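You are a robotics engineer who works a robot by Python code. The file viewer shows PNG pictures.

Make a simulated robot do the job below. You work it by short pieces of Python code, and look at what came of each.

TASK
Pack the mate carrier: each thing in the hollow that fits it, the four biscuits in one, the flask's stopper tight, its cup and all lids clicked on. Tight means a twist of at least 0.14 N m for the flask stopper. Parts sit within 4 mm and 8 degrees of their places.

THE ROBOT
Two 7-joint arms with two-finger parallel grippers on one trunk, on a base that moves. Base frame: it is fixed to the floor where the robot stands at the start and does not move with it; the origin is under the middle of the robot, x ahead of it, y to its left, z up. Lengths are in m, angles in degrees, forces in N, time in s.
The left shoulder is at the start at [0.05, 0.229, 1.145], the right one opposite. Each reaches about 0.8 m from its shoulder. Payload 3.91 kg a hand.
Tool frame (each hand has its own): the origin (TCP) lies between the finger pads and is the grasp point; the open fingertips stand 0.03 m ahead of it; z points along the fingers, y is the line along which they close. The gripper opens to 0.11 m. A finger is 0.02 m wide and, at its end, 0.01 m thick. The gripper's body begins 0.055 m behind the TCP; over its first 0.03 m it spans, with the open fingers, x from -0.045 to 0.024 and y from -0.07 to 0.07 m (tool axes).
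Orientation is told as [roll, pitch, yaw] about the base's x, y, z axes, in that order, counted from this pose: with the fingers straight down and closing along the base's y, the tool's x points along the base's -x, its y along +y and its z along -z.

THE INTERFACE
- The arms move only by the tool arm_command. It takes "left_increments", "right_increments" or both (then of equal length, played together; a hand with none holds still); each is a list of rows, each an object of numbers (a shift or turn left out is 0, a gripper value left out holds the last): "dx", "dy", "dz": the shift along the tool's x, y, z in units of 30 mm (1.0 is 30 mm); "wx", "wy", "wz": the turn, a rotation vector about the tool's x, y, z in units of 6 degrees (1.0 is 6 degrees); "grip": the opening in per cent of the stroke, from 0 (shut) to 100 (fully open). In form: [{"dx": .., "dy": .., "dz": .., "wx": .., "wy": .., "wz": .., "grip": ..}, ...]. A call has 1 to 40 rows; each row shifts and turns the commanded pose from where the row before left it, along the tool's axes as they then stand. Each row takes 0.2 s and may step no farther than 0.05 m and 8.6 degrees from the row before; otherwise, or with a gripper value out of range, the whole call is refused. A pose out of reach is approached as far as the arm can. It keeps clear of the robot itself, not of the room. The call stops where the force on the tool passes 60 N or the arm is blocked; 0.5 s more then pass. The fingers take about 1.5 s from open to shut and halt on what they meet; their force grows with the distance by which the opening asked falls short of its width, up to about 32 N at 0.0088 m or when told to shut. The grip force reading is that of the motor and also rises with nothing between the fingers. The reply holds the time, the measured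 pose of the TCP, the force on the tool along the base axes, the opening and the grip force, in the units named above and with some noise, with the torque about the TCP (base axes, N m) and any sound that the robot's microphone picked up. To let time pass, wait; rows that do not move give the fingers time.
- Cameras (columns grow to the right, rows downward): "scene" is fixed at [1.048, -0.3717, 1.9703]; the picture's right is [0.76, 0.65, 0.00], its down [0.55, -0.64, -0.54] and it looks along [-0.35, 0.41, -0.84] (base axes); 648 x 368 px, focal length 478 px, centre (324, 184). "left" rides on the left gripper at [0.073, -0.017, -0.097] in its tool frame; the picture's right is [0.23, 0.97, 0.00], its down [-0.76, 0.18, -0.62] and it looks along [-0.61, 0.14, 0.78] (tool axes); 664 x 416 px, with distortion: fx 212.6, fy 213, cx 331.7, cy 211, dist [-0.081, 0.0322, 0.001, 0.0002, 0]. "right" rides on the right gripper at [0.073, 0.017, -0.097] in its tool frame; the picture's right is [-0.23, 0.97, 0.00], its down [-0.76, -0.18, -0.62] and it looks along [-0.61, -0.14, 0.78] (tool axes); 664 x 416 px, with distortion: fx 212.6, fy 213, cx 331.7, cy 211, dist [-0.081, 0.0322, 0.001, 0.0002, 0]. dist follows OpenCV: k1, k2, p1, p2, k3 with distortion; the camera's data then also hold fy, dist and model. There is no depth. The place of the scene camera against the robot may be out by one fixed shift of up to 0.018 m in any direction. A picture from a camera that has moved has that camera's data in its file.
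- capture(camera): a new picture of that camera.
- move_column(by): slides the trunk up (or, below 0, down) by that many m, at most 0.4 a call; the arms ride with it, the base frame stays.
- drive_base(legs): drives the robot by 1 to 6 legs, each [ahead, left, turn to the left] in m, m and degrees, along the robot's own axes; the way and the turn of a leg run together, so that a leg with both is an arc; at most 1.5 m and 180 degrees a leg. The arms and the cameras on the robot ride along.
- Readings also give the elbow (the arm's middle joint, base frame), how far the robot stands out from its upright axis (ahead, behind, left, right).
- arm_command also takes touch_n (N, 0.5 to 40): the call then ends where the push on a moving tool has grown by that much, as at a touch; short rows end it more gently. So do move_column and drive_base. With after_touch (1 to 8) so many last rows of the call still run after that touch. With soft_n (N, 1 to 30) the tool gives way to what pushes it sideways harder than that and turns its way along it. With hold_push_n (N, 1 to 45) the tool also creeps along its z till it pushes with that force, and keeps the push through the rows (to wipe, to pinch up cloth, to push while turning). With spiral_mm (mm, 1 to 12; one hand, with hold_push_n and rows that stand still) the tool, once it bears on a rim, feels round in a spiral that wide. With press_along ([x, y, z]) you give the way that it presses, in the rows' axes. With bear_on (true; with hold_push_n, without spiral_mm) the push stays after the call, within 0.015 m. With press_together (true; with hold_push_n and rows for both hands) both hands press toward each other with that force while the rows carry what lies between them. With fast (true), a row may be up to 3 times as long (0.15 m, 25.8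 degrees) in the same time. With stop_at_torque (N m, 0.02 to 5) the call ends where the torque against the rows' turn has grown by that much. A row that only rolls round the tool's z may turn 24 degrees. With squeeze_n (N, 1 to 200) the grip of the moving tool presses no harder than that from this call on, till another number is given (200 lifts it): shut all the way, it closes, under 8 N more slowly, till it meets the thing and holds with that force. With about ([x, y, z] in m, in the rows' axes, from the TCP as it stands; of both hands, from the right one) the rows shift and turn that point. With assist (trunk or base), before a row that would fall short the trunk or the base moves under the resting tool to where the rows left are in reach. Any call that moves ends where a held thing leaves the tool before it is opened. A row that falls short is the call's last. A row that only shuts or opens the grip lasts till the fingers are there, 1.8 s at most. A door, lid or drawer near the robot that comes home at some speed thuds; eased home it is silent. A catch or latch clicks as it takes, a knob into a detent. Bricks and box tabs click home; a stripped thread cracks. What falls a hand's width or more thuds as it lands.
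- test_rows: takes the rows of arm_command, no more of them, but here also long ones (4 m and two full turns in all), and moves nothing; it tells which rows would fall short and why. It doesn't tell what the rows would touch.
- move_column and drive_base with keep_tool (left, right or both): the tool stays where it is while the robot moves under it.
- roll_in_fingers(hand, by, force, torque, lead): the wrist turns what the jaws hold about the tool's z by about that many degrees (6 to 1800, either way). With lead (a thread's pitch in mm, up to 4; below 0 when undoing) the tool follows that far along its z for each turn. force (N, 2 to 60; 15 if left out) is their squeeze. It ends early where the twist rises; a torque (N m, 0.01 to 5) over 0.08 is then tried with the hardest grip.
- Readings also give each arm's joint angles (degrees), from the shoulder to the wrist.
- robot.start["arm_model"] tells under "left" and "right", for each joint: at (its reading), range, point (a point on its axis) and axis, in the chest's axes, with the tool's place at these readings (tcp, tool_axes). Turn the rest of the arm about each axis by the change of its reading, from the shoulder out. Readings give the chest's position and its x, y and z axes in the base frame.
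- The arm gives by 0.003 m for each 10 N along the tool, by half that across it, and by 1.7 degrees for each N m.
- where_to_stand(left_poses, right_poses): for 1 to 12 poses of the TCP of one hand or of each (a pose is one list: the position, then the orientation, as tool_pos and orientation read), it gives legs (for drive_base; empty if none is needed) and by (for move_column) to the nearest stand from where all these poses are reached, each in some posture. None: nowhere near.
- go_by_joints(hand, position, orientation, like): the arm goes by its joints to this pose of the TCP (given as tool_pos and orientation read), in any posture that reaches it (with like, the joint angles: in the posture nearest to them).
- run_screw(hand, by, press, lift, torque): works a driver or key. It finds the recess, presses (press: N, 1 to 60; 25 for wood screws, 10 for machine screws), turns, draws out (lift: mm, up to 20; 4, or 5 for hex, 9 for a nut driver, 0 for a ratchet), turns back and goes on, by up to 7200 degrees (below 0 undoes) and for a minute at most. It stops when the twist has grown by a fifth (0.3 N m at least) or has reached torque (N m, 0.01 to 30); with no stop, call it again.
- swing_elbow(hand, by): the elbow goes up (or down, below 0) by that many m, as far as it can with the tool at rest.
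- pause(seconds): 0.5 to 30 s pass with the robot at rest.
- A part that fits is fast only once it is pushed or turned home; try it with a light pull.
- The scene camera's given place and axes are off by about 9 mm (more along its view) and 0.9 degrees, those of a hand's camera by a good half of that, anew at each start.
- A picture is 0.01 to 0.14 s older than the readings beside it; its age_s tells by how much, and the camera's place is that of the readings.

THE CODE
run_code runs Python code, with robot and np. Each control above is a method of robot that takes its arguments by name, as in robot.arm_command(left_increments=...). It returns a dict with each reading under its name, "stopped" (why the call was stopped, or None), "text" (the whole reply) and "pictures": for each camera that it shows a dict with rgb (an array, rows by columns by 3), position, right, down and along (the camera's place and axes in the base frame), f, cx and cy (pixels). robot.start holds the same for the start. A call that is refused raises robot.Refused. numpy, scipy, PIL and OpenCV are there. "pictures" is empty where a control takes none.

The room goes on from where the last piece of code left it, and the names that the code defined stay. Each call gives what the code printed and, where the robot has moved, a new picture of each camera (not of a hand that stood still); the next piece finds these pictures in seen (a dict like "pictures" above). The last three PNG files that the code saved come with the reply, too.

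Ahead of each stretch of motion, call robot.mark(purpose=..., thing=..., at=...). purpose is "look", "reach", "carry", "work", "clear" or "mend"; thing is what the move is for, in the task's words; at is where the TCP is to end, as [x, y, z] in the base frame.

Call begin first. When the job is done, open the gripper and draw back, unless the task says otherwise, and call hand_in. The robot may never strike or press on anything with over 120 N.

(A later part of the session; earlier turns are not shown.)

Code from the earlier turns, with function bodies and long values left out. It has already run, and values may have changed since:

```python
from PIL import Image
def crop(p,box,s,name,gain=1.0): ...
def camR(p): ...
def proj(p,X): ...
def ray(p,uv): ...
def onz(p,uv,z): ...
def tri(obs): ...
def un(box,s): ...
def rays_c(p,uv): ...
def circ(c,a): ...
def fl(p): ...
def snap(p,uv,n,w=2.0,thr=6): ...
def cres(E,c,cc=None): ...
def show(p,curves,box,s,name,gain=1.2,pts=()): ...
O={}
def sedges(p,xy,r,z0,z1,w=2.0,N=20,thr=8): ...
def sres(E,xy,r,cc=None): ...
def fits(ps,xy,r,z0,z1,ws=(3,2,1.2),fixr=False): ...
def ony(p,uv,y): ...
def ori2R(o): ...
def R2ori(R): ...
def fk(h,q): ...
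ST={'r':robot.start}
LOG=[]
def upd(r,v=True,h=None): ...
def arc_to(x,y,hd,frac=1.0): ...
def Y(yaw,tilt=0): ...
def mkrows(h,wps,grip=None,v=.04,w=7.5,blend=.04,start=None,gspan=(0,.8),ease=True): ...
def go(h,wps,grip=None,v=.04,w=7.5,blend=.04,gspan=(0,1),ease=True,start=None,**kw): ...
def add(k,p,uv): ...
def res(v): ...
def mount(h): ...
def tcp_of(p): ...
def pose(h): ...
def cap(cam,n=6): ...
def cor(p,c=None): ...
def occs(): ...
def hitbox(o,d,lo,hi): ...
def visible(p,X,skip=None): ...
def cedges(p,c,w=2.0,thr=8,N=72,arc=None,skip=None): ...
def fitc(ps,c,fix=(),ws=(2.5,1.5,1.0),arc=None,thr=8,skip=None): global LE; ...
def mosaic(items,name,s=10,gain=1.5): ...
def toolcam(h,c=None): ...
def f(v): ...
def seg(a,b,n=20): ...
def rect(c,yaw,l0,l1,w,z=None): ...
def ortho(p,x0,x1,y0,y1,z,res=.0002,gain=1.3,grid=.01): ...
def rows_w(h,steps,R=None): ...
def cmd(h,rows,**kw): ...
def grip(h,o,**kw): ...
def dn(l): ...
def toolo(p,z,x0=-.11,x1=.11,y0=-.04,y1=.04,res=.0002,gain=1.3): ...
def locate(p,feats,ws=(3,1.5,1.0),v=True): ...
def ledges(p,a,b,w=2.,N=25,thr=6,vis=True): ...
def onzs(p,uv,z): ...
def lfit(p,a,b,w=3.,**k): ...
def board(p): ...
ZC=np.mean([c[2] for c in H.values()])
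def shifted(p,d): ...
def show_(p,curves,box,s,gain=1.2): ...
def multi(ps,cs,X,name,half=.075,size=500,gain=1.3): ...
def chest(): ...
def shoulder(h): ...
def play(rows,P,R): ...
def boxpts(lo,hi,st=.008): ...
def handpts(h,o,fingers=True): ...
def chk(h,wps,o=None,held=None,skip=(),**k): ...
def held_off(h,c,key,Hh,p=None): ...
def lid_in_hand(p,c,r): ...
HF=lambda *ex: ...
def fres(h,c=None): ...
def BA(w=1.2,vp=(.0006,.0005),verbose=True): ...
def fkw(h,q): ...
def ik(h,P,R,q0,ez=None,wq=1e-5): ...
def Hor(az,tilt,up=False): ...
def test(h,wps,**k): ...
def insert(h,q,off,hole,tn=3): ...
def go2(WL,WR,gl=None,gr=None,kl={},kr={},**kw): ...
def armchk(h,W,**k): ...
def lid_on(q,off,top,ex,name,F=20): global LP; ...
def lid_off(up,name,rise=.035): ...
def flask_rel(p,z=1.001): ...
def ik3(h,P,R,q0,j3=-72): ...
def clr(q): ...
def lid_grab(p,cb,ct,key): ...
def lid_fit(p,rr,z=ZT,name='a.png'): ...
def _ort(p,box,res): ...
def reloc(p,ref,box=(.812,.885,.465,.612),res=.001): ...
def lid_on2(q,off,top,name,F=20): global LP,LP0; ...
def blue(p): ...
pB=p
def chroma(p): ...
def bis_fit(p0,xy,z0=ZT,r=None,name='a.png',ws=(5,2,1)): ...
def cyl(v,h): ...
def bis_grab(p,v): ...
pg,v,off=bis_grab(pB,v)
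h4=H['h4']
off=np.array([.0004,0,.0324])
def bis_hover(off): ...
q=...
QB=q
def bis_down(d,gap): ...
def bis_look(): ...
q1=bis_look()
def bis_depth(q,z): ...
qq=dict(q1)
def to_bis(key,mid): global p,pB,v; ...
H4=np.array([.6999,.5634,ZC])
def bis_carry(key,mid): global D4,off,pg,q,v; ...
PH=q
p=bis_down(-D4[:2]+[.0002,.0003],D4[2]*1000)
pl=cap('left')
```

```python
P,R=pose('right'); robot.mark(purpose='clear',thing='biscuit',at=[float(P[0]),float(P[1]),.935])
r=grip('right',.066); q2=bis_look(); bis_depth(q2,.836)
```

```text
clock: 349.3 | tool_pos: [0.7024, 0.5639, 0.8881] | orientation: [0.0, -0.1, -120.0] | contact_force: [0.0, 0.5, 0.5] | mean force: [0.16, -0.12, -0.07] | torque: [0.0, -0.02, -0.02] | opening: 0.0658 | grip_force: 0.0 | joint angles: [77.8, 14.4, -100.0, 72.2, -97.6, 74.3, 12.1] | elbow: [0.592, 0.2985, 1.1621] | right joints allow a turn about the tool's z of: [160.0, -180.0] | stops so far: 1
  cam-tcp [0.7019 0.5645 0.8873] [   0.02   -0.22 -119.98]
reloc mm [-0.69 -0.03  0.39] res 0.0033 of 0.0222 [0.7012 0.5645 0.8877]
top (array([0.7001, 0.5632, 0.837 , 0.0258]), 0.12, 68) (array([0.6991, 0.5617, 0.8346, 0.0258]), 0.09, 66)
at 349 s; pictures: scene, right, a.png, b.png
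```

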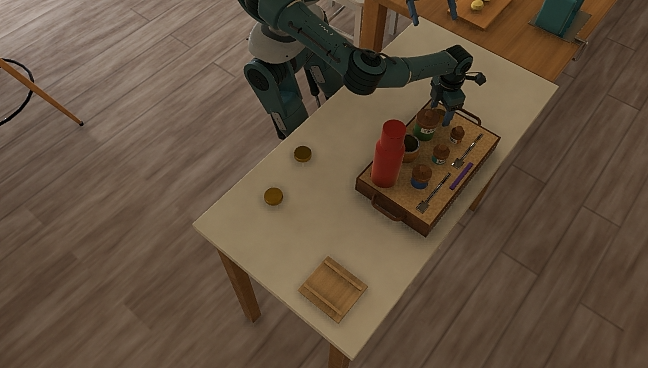

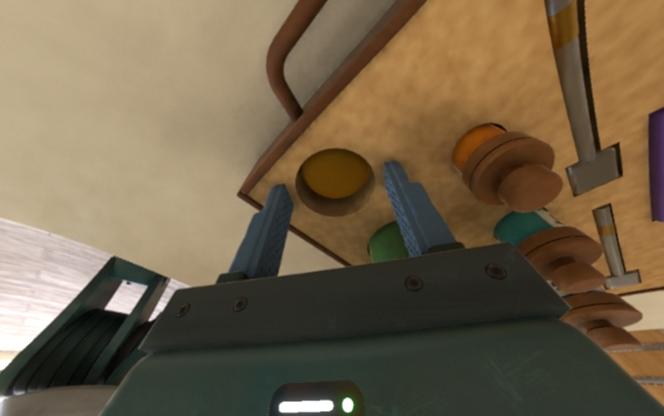

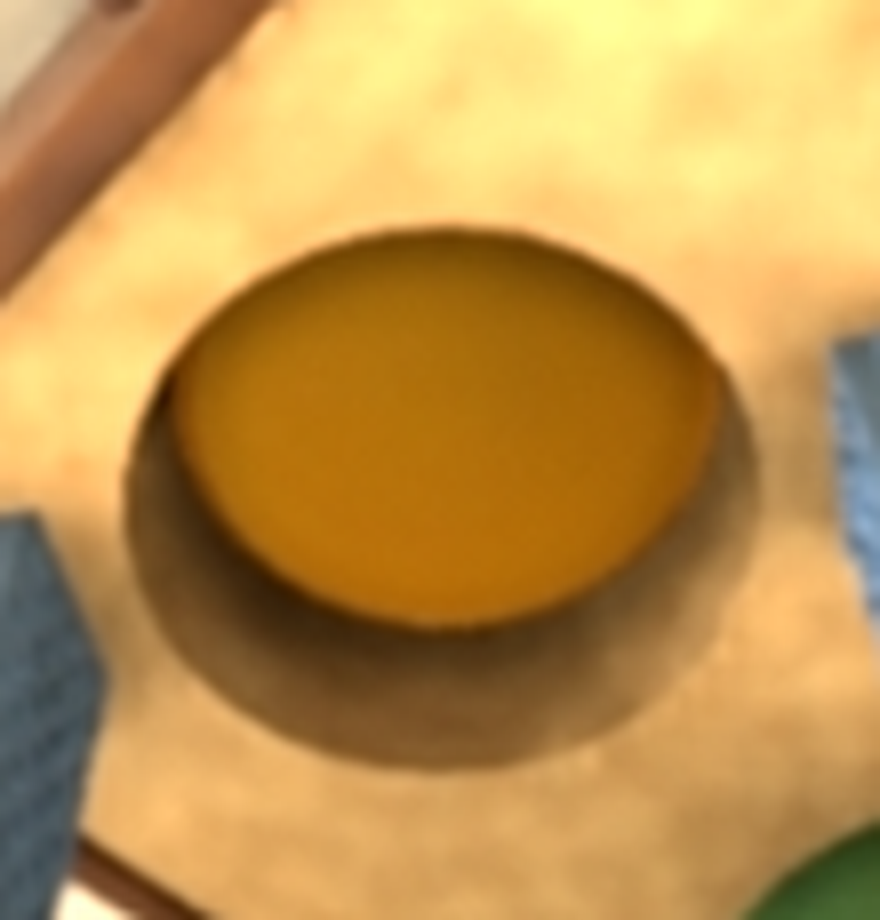

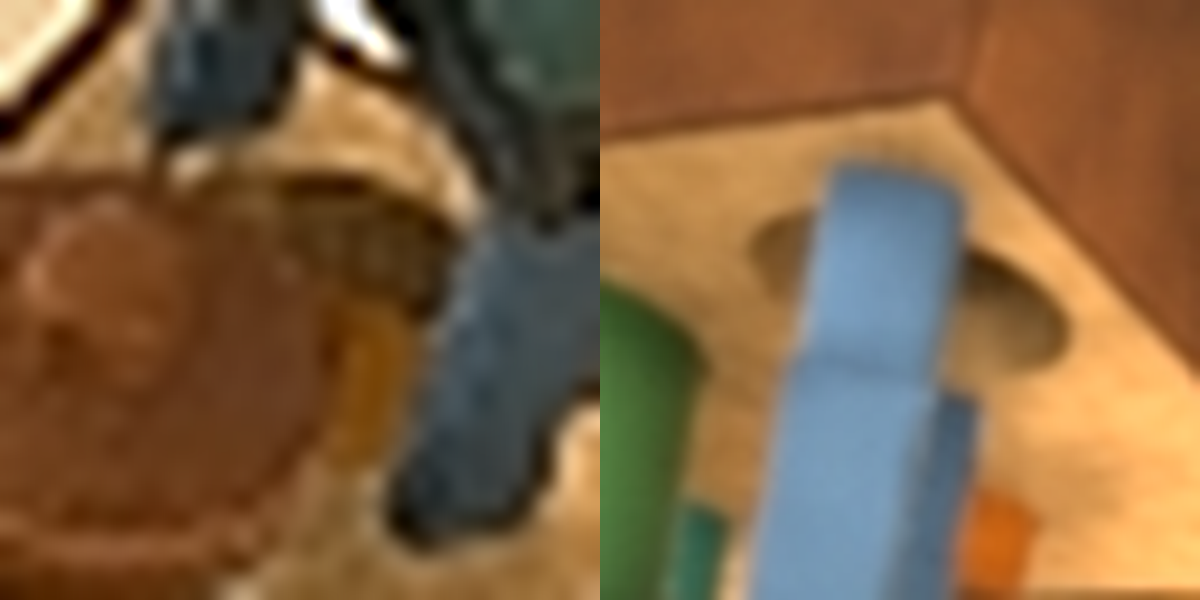

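```python
def to_bis(key,mid):
    global p,v,pB
    P,R=pose('right'); L=O[key]
    W=[([P[0],P[1]+.006,.935],None),([.59,.575,.93],None)]+[(m,None) for m in mid]+[([L[0],L[1],.858],Y(240))]
    ok=[chk('right',W,blend=.05),chk('right',W,blend=.05,o=.072),test('right',W,blend=.05),armchk('right',W)]; print(ok)
    return W,ok
W,ok=to_bis('B2',[[.470,.228,.89]])
```

```text
reach 0.240..0.515 {'B2': 19, 'yerba': 7, 'peel': 24, 'peelknob': 33, 'carrier': 2}
reach 0.240..0.515 {'B2': 20, 'yerba': 7, 'peel': 21, 'peelknob': 30, 'carrier': 2}
16 every row is in reach
arm-flask clearance 0.052 [  87.   92. -137.  137. -131.   59.   10.] [ 0.3637 -0.0113  1.2152]
[np.False_, np.False_, True, np.True_]
at 349 s; pictures: scene
```

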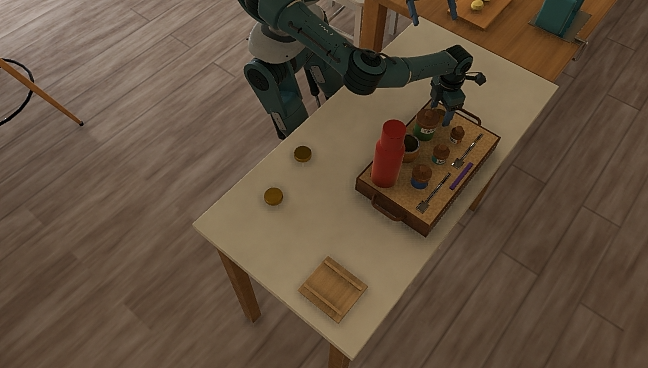

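```python
def bis_go(key,W):
    global pB,v
    L=O[key]; robot.mark(purpose='reach',thing="biscuit",at=[float(L[0]),float(L[1]),.833])
    r=go('right',W,blend=.05,grip=.072,gspan=(.5,1))
    pB=cap('right'); v,o=bis_fit(pB,L); return r['stopped'] is None and abs(v[2]-.027)<.001 and np.abs(o[:2]).max()<.007
if bis_go('B2',W): bis_carry('B2',[[.471,.229,.88]])
```

```text
clock: 352.9 | tool_pos: [0.4664, 0.2172, 0.8571] | orientation: [0.0, 0.1, -119.8] | contact_force: [-0.2, -0.4, 0.5] | torque: [-0.05, -0.05, 0.0] | opening: 0.0718 | grip_force: 0.1 | joint angles: [70.7, 91.0, -120.2, 136.4, -130.1, 58.0, 9.3] | elbow: [0.3655, -0.0116, 1.2175] | right joints allow a turn about the tool's z of: [160.0, -180.0] | stops so far: 1
  rows 16 err mm [ 0.5 -0.3 -1.9] deg [ 0.11 -0.1   0.18]
biscuit [0.464  0.2162 0.0269] 57 71 0.18 in tool [-0.0015 -0.0014  0.0543]
clock: 354.0 | tool_pos: [0.4642, 0.2169, 0.8349] | orientation: [0.0, 0.0, -119.9] | contact_force: [-0.2, 0.2, -0.1] | torque: [0.02, -0.02, 0.01] | opening: 0.0718 | grip_force: 0.1 | joint angles: [68.1, 87.6, -121.7, 133.3, -133.5, 54.8, 12.6] | elbow: [0.3799, -0.0035, 1.2098] | right joints allow a turn about the tool's z of: [160.0, -180.0] | stops so far: 1
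  cam-tcp [0.4654 0.2159 0.835 ] [  -0.04    0.07 -120.  ]
biscuit [0.4641 0.2149 0.0274] 51 72 0.28 in tool [-0.0015 -0.0006  0.0332]
clock: 355.8 | tool_pos: [0.4641, 0.2169, 0.8348] | orientation: [0.0, 0.0, -119.9] | contact_force: [-0.1, -0.7, 1.0] | mean force: [-0.16, 0.13, 0.07] | torque: [-0.03, 0.0, 0.02] | opening: 0.052 | grip_force: 7.7 | joint angles: [68.1, 87.6, -121.7, 133.3, -133.5, 54.8, 12.6] | elbow: [0.3799, -0.0035, 1.2098] | right joints allow a turn about the tool's z of: [160.0, -180.0] | stops so far: 1
  cam-tcp [0.4652 0.2159 0.835 ] [  -0.05    0.06 -120.  ]
biscuit [0.4639 0.2149 0.0275] 39 47 0.25 in tool [-0.0015 -0.0005  0.0332]
reach 0.246..0.508 {'yerba': 19, 'peel': 35, 'carrier': 11}
16 every row is in reach
arm-flask clearance 0.085 [  87.   13. -112.   75.  -87.   67.   14.] [0.603  0.3027 1.2086]
[np.True_, True, np.True_]
clock: 359.4 | tool_pos: [0.6991, 0.5651, 0.9054] | orientation: [0.0, 0.0, -119.9] | contact_force: [-0.3, -0.8, -0.1] | torque: [-0.01, -0.01, 0.0] | opening: 0.0519 | grip_force: 8.3 | joint angles: [77.8, 15.6, -96.6, 74.7, -98.9, 77.5, 13.0] | elbow: [0.5928, 0.2897, 1.1639] | right joints allow a turn about the tool's z of: [160.0, -180.0] | stops so far: 1
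  rows 16 err mm [-1.   1.2  0.2] deg [-0.01  0.04  0.07]
reloc mm [-0.47  0.2   0.42] res 0.0021 of 0.0227 [0.6985 0.5649 0.9053]
off hole [-1.4815  1.3977 12.618 ]
[ 0.0951 -0.0108 -0.006 ]
at 359 s; pictures: scene, right, a.png, b.png
```

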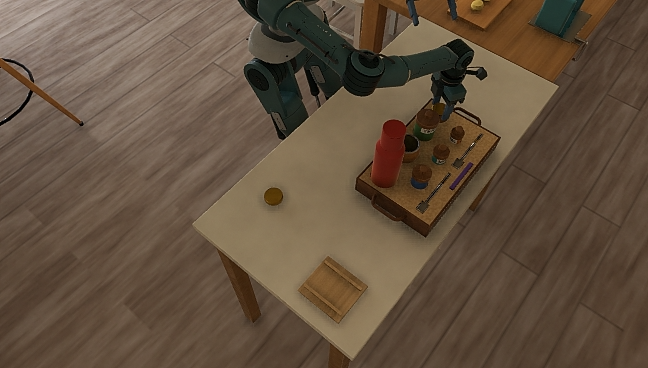

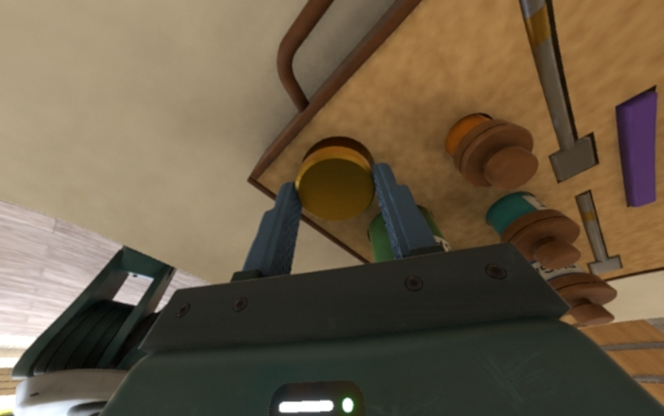

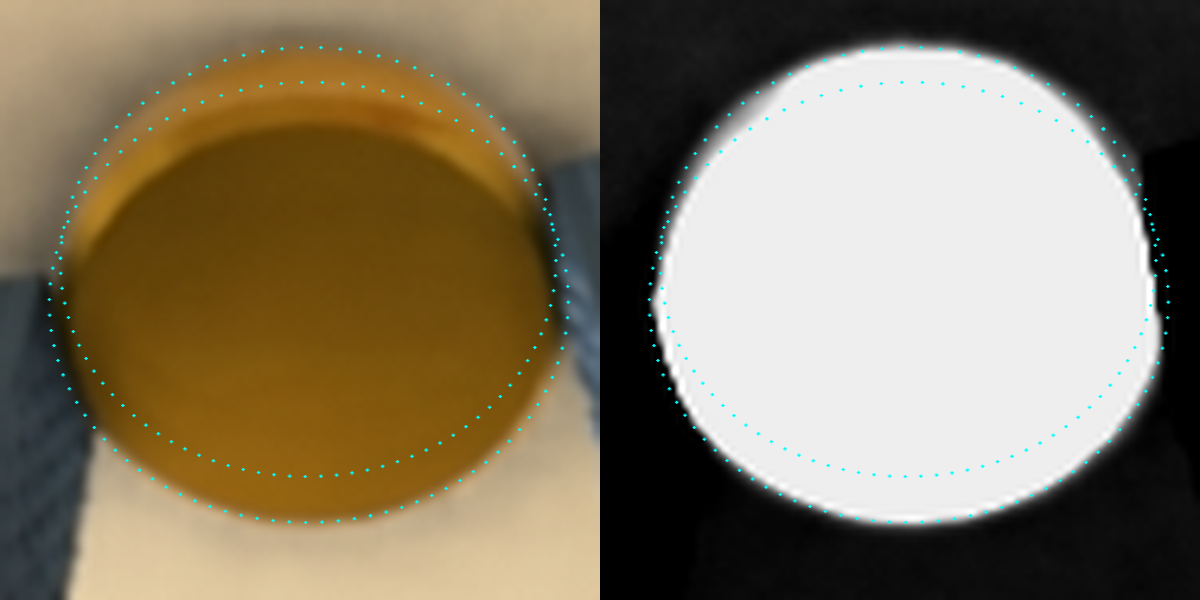

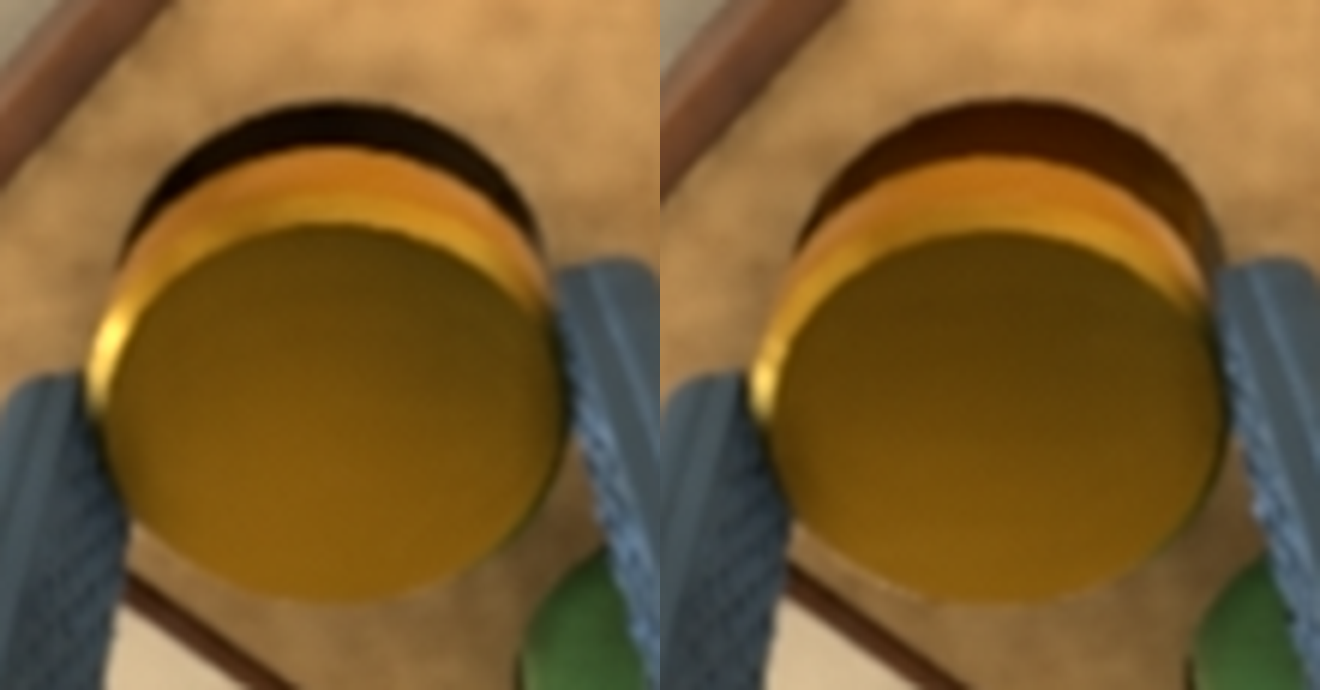

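```python
def bis_put(z):
    global p,qn
    PH=q; p=bis_down(-D4[:2],D4[2]*1000)
    mosaic([(PH,(280,120,390,235)),(p,(280,120,390,235))],'c.png',s=6)
    qq=reloc(p,QB,box=(.745,.86,.55,.612)); P,R=tcp_of(qq); e=(P+R@off-H4)*1000; print('in mouth',e)
    if np.hypot(*e[:2])<1.4 and e[2]<-2.5:
        robot.mark(purpose='clear',thing='biscuit',at=[float(P[0]),float(P[1]),.935])
        grip('right',.066); qn=bis_look(); bis_depth(qn,z)
bis_put(.850)
```

```text
clock: 362.7 | tool_pos: [0.7004, 0.5646, 0.8886] | orientation: [0.0, 0.0, -119.9] | contact_force: [0.0, 0.0, 0.7] | torque: [0.02, -0.02, 0.0] | opening: 0.0519 | grip_force: 8.1 | joint angles: [76.1, 15.0, -97.3, 72.9, -99.9, 75.8, 12.1] | elbow: [0.5937, 0.2947, 1.1555] | right joints allow a turn about the tool's z of: [160.0, -180.0] | a touch in row 13; it went on from row 14 | stops so far: 1
  cam-tcp [0.7007 0.5634 0.8886] [   0.06    0.04 -119.96]
reloc mm [-0.57  0.57 -0.38] res 0.0098 of 0.1392 [0.7002 0.5639 0.8883]
reloc mm [-1.03  0.4  -1.3 ] res 0.0027 of 0.0217 [0.6997 0.5638 0.8873]
tips over cork 0.4159925315416757 tcp-hole [-0.9243  0.392 ]
reloc mm [-1.03  0.4  -1.3 ] res 0.0027 of 0.0217 [0.6997 0.5638 0.8873]
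in mouth [-0.2171  0.2541 -5.3162]
clock: 363.3 | tool_pos: [0.7004, 0.5646, 0.8886] | orientation: [0.0, 0.0, -119.9] | contact_force: [-0.3, 0.0, 0.6] | mean force: [0.02, -0.03, 0.18] | torque: [-0.02, 0.01, 0.03] | opening: 0.0655 | grip_force: 0.0 | joint angles: [76.1, 15.0, -97.3, 72.9, -99.9, 75.8, 12.1] | elbow: [0.5937, 0.2947, 1.1555] | right joints allow a turn about the tool's z of: [160.0, -180.0] | stops so far: 1
  cam-tcp [0.7007 0.5634 0.8886] [   0.05    0.04 -119.96]
reloc mm [-1.07  0.37 -1.27] res 0.0031 of 0.0217 [0.6997 0.5637 0.8874]
top (array([0.7001, 0.5632, 0.8536, 0.0258]), 0.29, 59) (array([0.7   , 0.5638, 0.8538, 0.0258]), 0.21, 62)
at 363 s; pictures: scene, right, c.png, a.png, b.png
```

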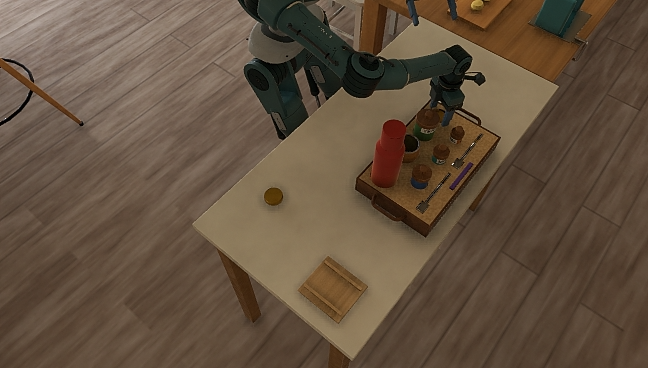

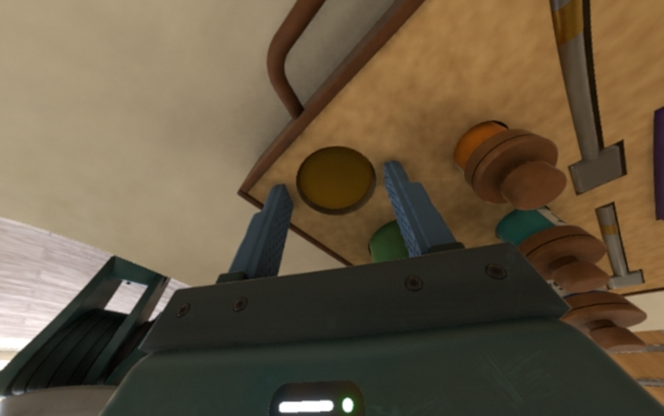

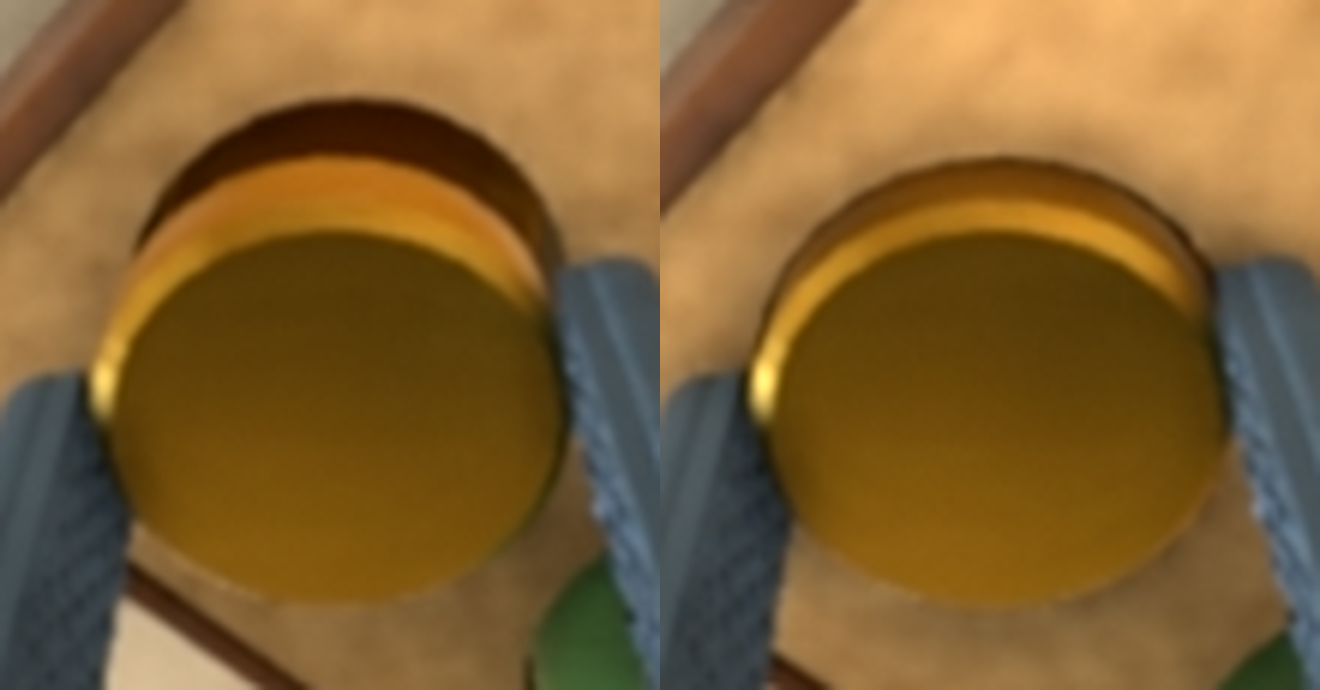

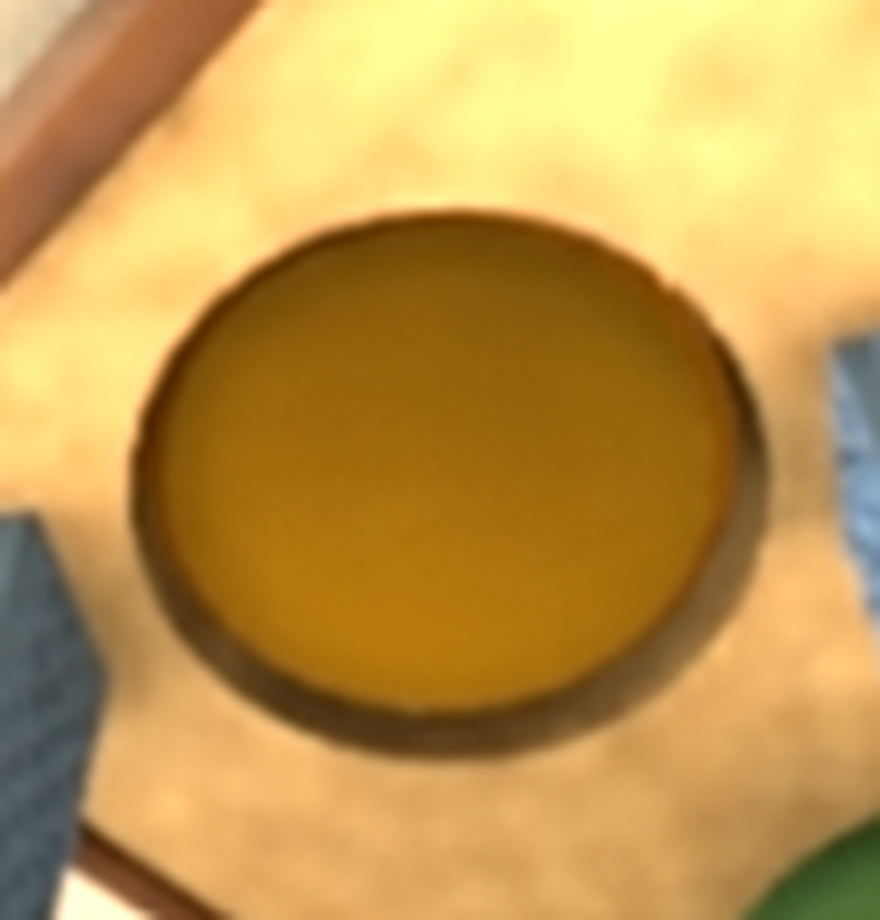

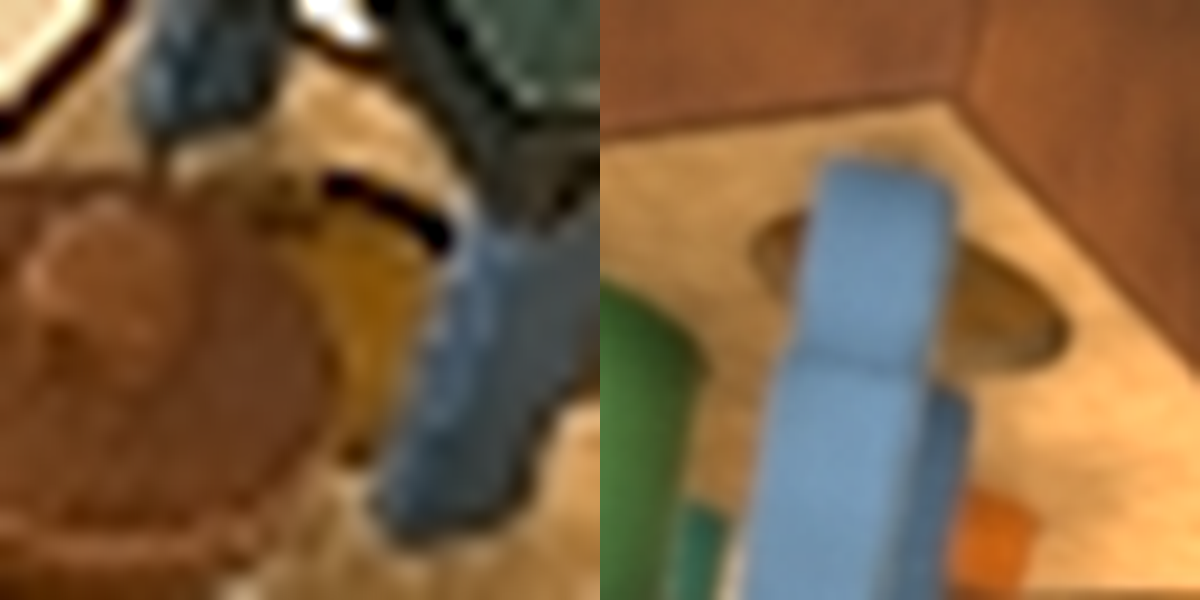

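```python
W,ok=to_bis('B4',[[.525,.31,.91],[.503,.07,.895]])
if chk('right',W,blend=.05,o=.072,skip=('carrier',)) or True:
    good=ok[2] and ok[3]
    if good and bis_go('B4',W): bis_carry('B4',[[.503,.07,.885],[.525,.31,.91]])
```

```text
reach 0.264..0.512 {'B4': 19, 'yerba': 8, 'peel': 25, 'peelknob': 33, 'carrier': 3}
reach 0.264..0.512 {'B4': 20, 'yerba': 8, 'peel': 22, 'peelknob': 30, 'carrier': 3}
20 every row is in reach
arm-flask clearance 0.048 [  78.  108. -119.  115. -106.   52.  -37.] [ 0.2796 -0.0193  1.2368]
[np.True_, np.True_, True, np.True_]
reach 0.264..0.512 {'B4': 20, 'yerba': 8, 'peel': 22, 'peelknob': 30, 'carrier': 3}
clock: 367.8 | tool_pos: [0.5006, 0.0555, 0.8579] | orientation: [-0.1, 0.1, -119.9] | contact_force: [-0.5, -0.1, 0.7] | torque: [0.0, 0.01, 0.02] | opening: 0.0719 | grip_force: 0.0 | joint angles: [72.9, 106.8, -115.4, 114.3, -104.5, 50.1, -36.3] | elbow: [0.2864, -0.0206, 1.2445] | right joints allow a turn about the tool's z of: [210.0, -130.0] | stops so far: 1
  rows 20 err mm [-0.2 -0.8 -1.8] deg [0.19 0.08 0.14]
biscuit [0.5017 0.0539 0.0269] 59 65 0.16 in tool [-0.0005  0.0011  0.0544]
clock: 368.9 | tool_pos: [0.5022, 0.0544, 0.8335] | orientation: [-0.1, 0.1, -119.9] | contact_force: [-0.6, 0.5, 0.3] | torque: [-0.02, -0.01, -0.02] | opening: 0.0719 | grip_force: 0.1 | joint angles: [71.5, 103.0, -118.3, 111.2, -105.6, 45.6, -34.4] | elbow: [0.3031, -0.0172, 1.2416] | right joints allow a turn about the tool's z of: [210.0, -140.0] | stops so far: 1
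  cam-tcp [0.502  0.0549 0.8322] [  -0.15    0.07 -119.92]
biscuit [0.5015 0.0541 0.027 ] 49 72 0.26 in tool [-0.0009  0.0001  0.0304]
clock: 370.7 | tool_pos: [0.5019, 0.0544, 0.8335] | orientation: [-0.2, 0.1, -119.9] | contact_force: [-0.6, 0.4, 0.5] | mean force: [0.07, 0.06, 0.06] | torque: [0.0, 0.0, 0.03] | opening: 0.0521 | grip_force: 8.6 | joint angles: [71.4, 103.0, -118.3, 111.2, -105.6, 45.6, -34.4] | elbow: [0.3031, -0.0172, 1.2416] | right joints allow a turn about the tool's z of: [210.0, -140.0] | stops so far: 1
  cam-tcp [0.5017 0.0548 0.8322] [  -0.17    0.06 -119.93]
biscuit [0.5011 0.0542 0.0271] 43 48 0.22 in tool [-0.0008 -0.0002  0.0304]
reach 0.266..0.508 {'yerba': 17, 'peel': 34, 'carrier': 8}
20 every row is in reach
arm-flask clearance 0.072 [  84.   14. -108.   75.  -91.   70.   14.] [0.6018 0.2975 1.1939]
[np.True_, True, np.True_]
clock: 375.1 | tool_pos: [0.7015, 0.5648, 0.9041] | orientation: [-0.2, 0.0, -119.9] | contact_force: [0.9, -0.3, 0.0] | torque: [-0.01, -0.03, -0.01] | opening: 0.0521 | grip_force: 8.8 | joint angles: [78.0, 15.7, -97.1, 74.3, -98.4, 77.0, 12.5] | elbow: [0.5955, 0.2906, 1.163] | right joints allow a turn about the tool's z of: [160.0, -180.0] | stops so far: 1
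  rows 20 err mm [1.1 0.1 1.9] deg [ 0.12  0.07 -0.07]
reloc mm [-0.28  0.33 -0.32] res 0.0019 of 0.0225 [0.7004 0.5633 0.9033]
off hole [ 0.7915  0.4902 13.5355]
[ 0.2281  0.2199 -0.006 ]
at 375 s; pictures: scene, right, a.png, b.png
```

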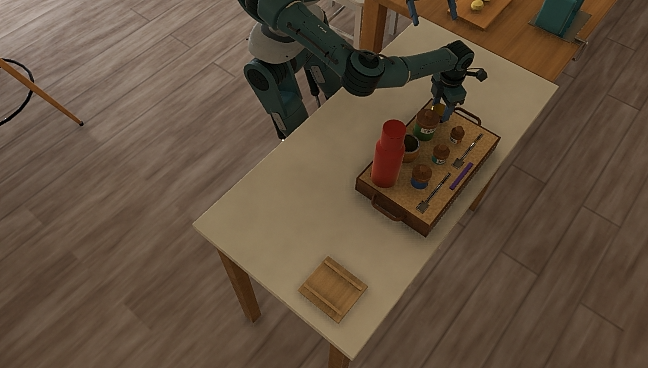

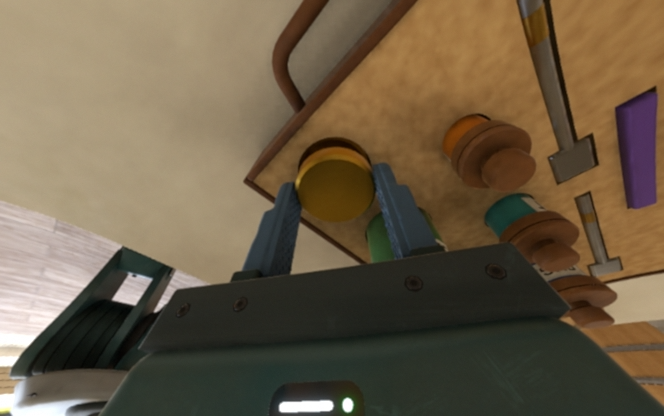

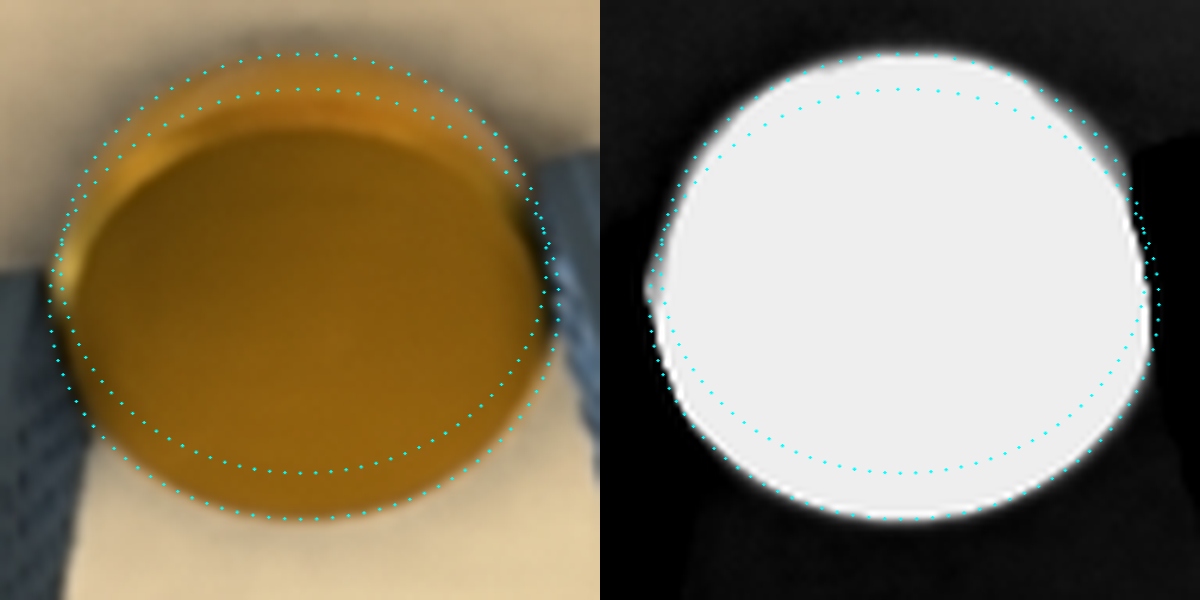

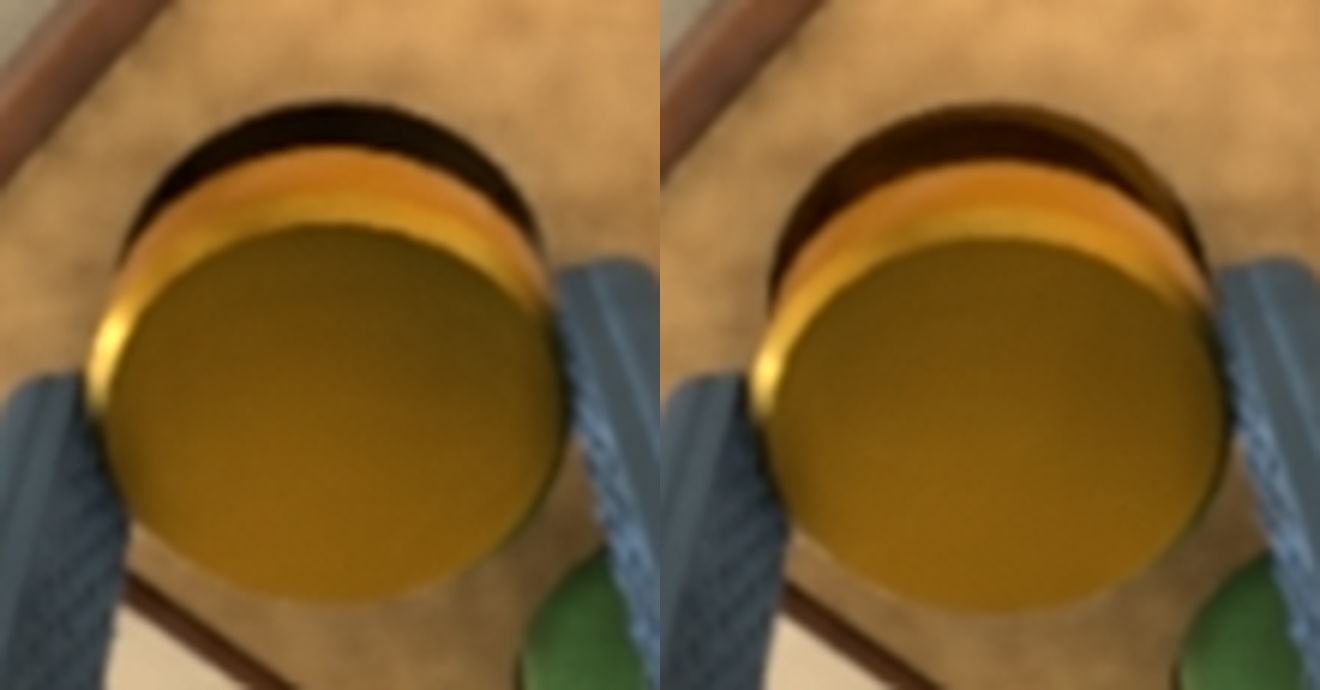

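```python
D4=D4-np.array([.0003,.0004,0])
PH=q; p=bis_down(-D4[:2],D4[2]*1000)
mosaic([(PH,(280,120,390,235)),(p,(280,120,390,235))],'c.png',s=6)
qq=reloc(p,QB,box=(.745,.86,.55,.612)); P,R=tcp_of(qq); e=(P+R@off-H4)*1000; print('in mouth',e)
if np.hypot(*e[:2])<1.4 and e[2]<-1.8:
    robot.mark(purpose='clear',thing='biscuit',at=[float(P[0]),float(P[1]),.935])
    grip('right',.068); qn=bis_look(); bis_depth(qn,.868)
```

```text
clock: 377.6 | tool_pos: [0.7004, 0.5628, 0.887] | orientation: [-0.1, 0.0, -119.9] | contact_force: [0.4, 0.7, 0.4] | torque: [-0.03, -0.04, -0.04] | opening: 0.0521 | grip_force: 8.4 | joint angles: [76.6, 15.2, -97.8, 73.1, -99.3, 75.5, 12.2] | elbow: [0.5941, 0.2947, 1.1565] | right joints allow a turn about the tool's z of: [160.0, -180.0] | a touch in row 9; it went on from row 14 | stops so far: 1
  cam-tcp [0.6999 0.5622 0.8871] [  -0.14    0.09 -119.96]
reloc mm [-0.09  0.74  0.47] res 0.0082 of 0.1391 [0.6998 0.563  0.8876]
reloc mm [-0.36  0.72  0.43] res 0.0029 of 0.0212 [0.6995 0.5629 0.8876]
tips over cork 0.6373377856422335 tcp-hole [-1.1045 -0.4362]
reloc mm [-0.36  0.72  0.43] res 0.0029 of 0.0212 [0.6995 0.5629 0.8876]
in mouth [-0.1035  0.1568 -2.2381]
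clock: 378.2 | tool_pos: [0.7003, 0.5628, 0.887] | orientation: [-0.1, 0.0, -119.9] | contact_force: [0.1, 0.6, 0.2] | mean force: [0.16, 0.1, -0.12] | torque: [0.01, 0.0, 0.01] | opening: 0.0677 | grip_force: 0.1 | joint angles: [76.5, 15.2, -97.8, 73.2, -99.3, 75.5, 12.2] | elbow: [0.5941, 0.2947, 1.1565] | right joints allow a turn about the tool's z of: [160.0, -180.0] | stops so far: 1
  cam-tcp [0.6998 0.5623 0.8871] [  -0.14    0.09 -119.97]
reloc mm [-0.3   0.61  0.38] res 0.0032 of 0.0212 [0.6995 0.5629 0.8875]
top (array([0.7001, 0.5632, 0.869 , 0.0258]), 0.09, 53) (array([0.6991, 0.5619, 0.8673, 0.0258]), 0.13, 54)
at 378 s; pictures: scene, right, c.png, a.png, b.png
```

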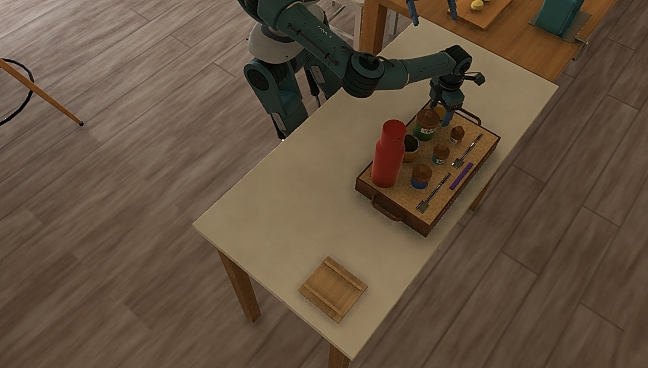

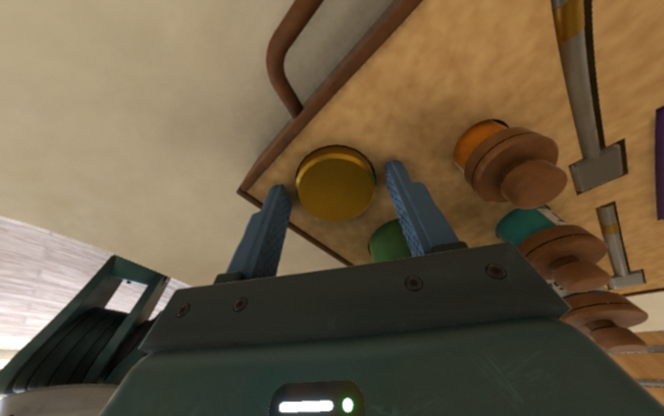

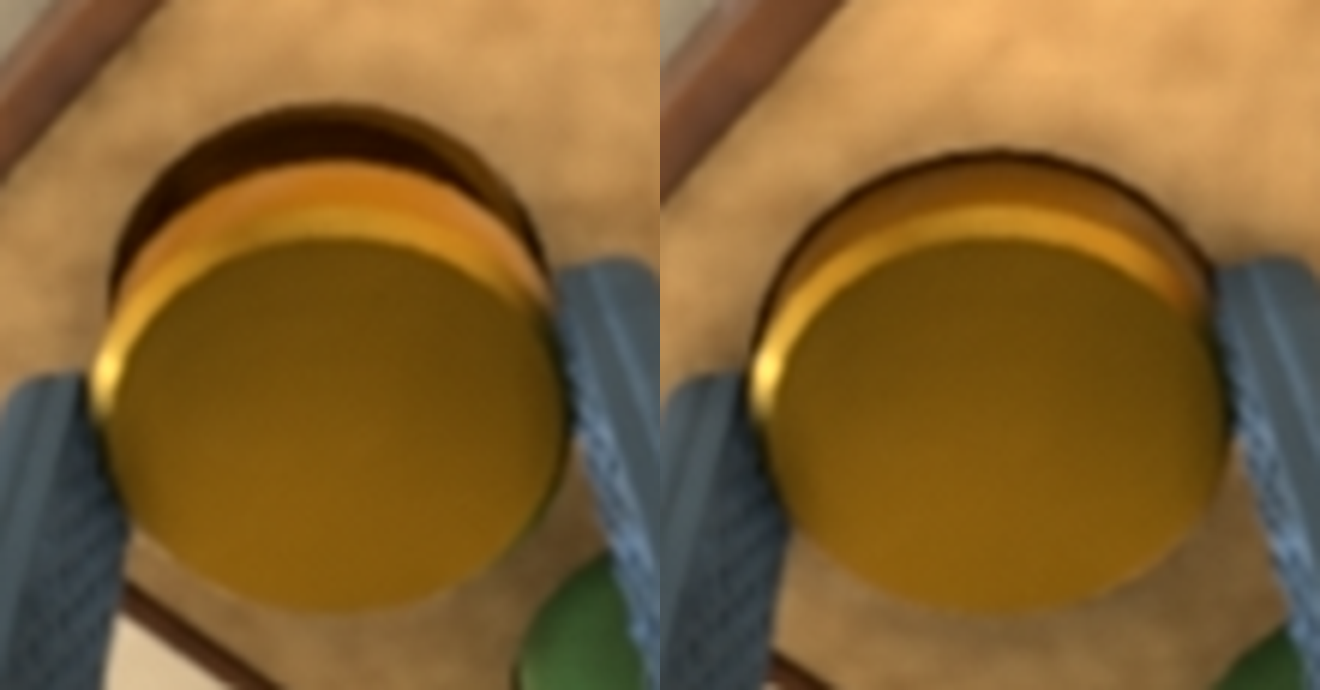

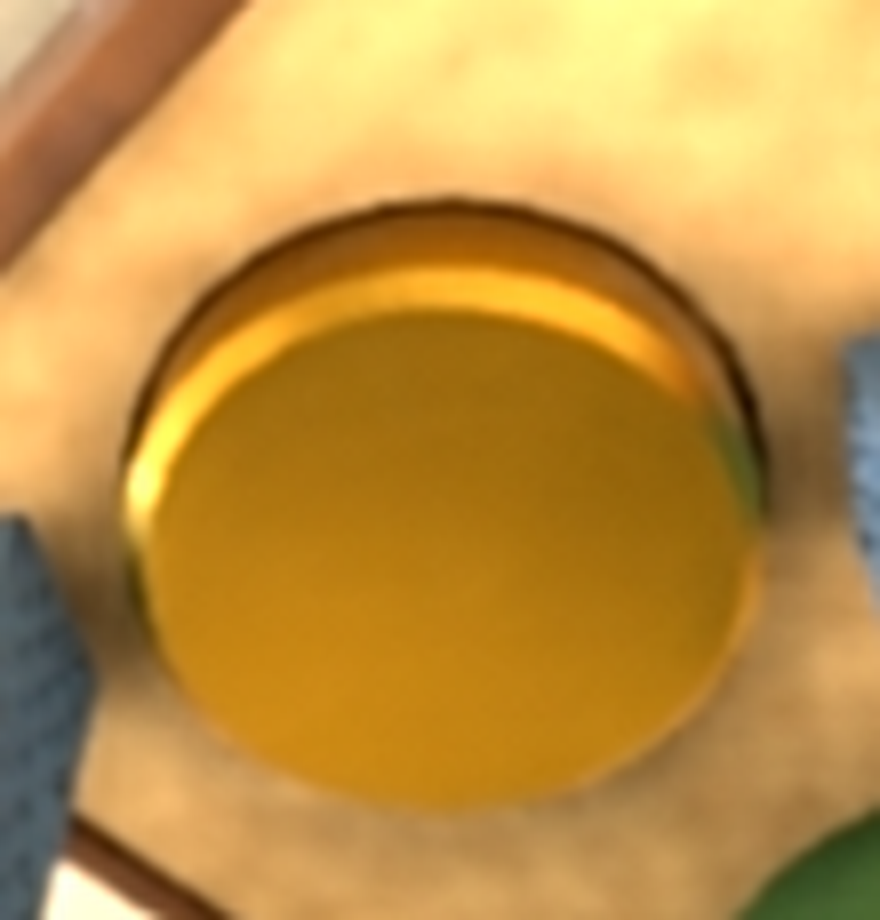

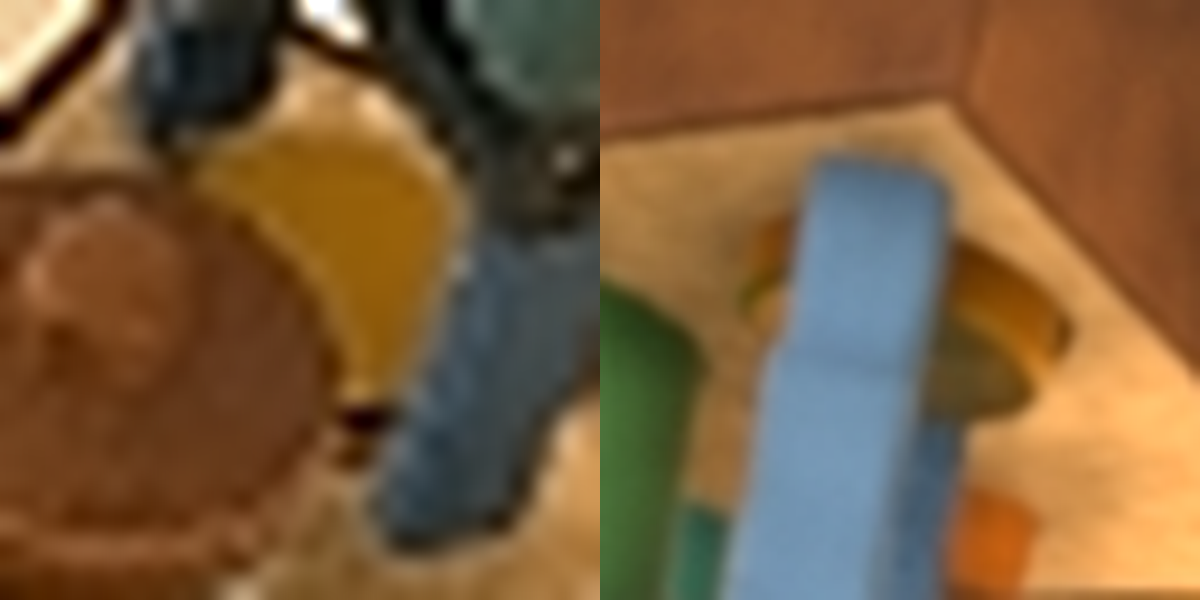

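```python
O['bis']=np.r_[H4[:2],.8705,.025]
P,R=pose('right'); W=[([P[0],P[1]+.005,.98],None),([.57,.48,1.06],None)]
ok=[chk('right',W,blend=.05),test('right',W,blend=.05),armchk('right',W)]; print(ok)
if ok[1] and ok[2]:
    robot.mark(purpose='clear',thing='mate carrier',at=[.57,.48,1.06])
    r=go('right',W,blend=.05,grip=.11,gspan=(.5,1))
ps=cap('scene',12); pl=cap('left',10); pr=cap('right',10)
crop(ps,(340,85,515,245),6,'a.png',1.5)
Image.fromarray(np.clip(fl(pl)*1.4,0,255).astype(np.uint8)).crop((150,0,400,180)).rotate(180).resize((1250,900),Image.LANCZOS).save('b.png')
crop(pr,(300,0,664,300),3.2,'c.png',1.4)
print([ (l['clock'],[t for t in l['text'].split('\n') if t.startswith('heard')]) for l in LOG if 'heard' in l['text']])
```

```text
reach 0.336..0.511 {'yerba': 6, 'peel': 24, 'peelknob': 33, 'bis': 7, 'carrier': 2}
9 every row is in reach
arm-flask clearance 0.048 [100.  37. -96. 121. -84.  85.  36.] [0.5804 0.1797 1.2708]
[np.False_, True, np.True_]
clock: 380.5 | tool_pos: [0.5688, 0.4823, 1.0611] | orientation: [0.1, 0.1, -119.9] | contact_force: [-0.4, 0.7, 0.6] | torque: [0.04, -0.01, 0.02] | opening: 0.1101 | grip_force: 0.1 | joint angles: [92.0, 36.6, -87.8, 120.6, -87.0, 92.2, 36.2] | elbow: [0.5811, 0.1794, 1.2365] | right joints allow a turn about the tool's z of: [130.0, -200.0] | stops so far: 1
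  rows 9 err mm [-1.1  1.   1.3] deg 
[(119.3, ['heard: snap']), (164.6, ['heard: snap']), (250.6, ['heard: snap']), (285.4, ['heard: snap']), (320.3, ['heard: snap'])]
at 380 s; pictures: scene, right, a.png, b.png, c.png
```

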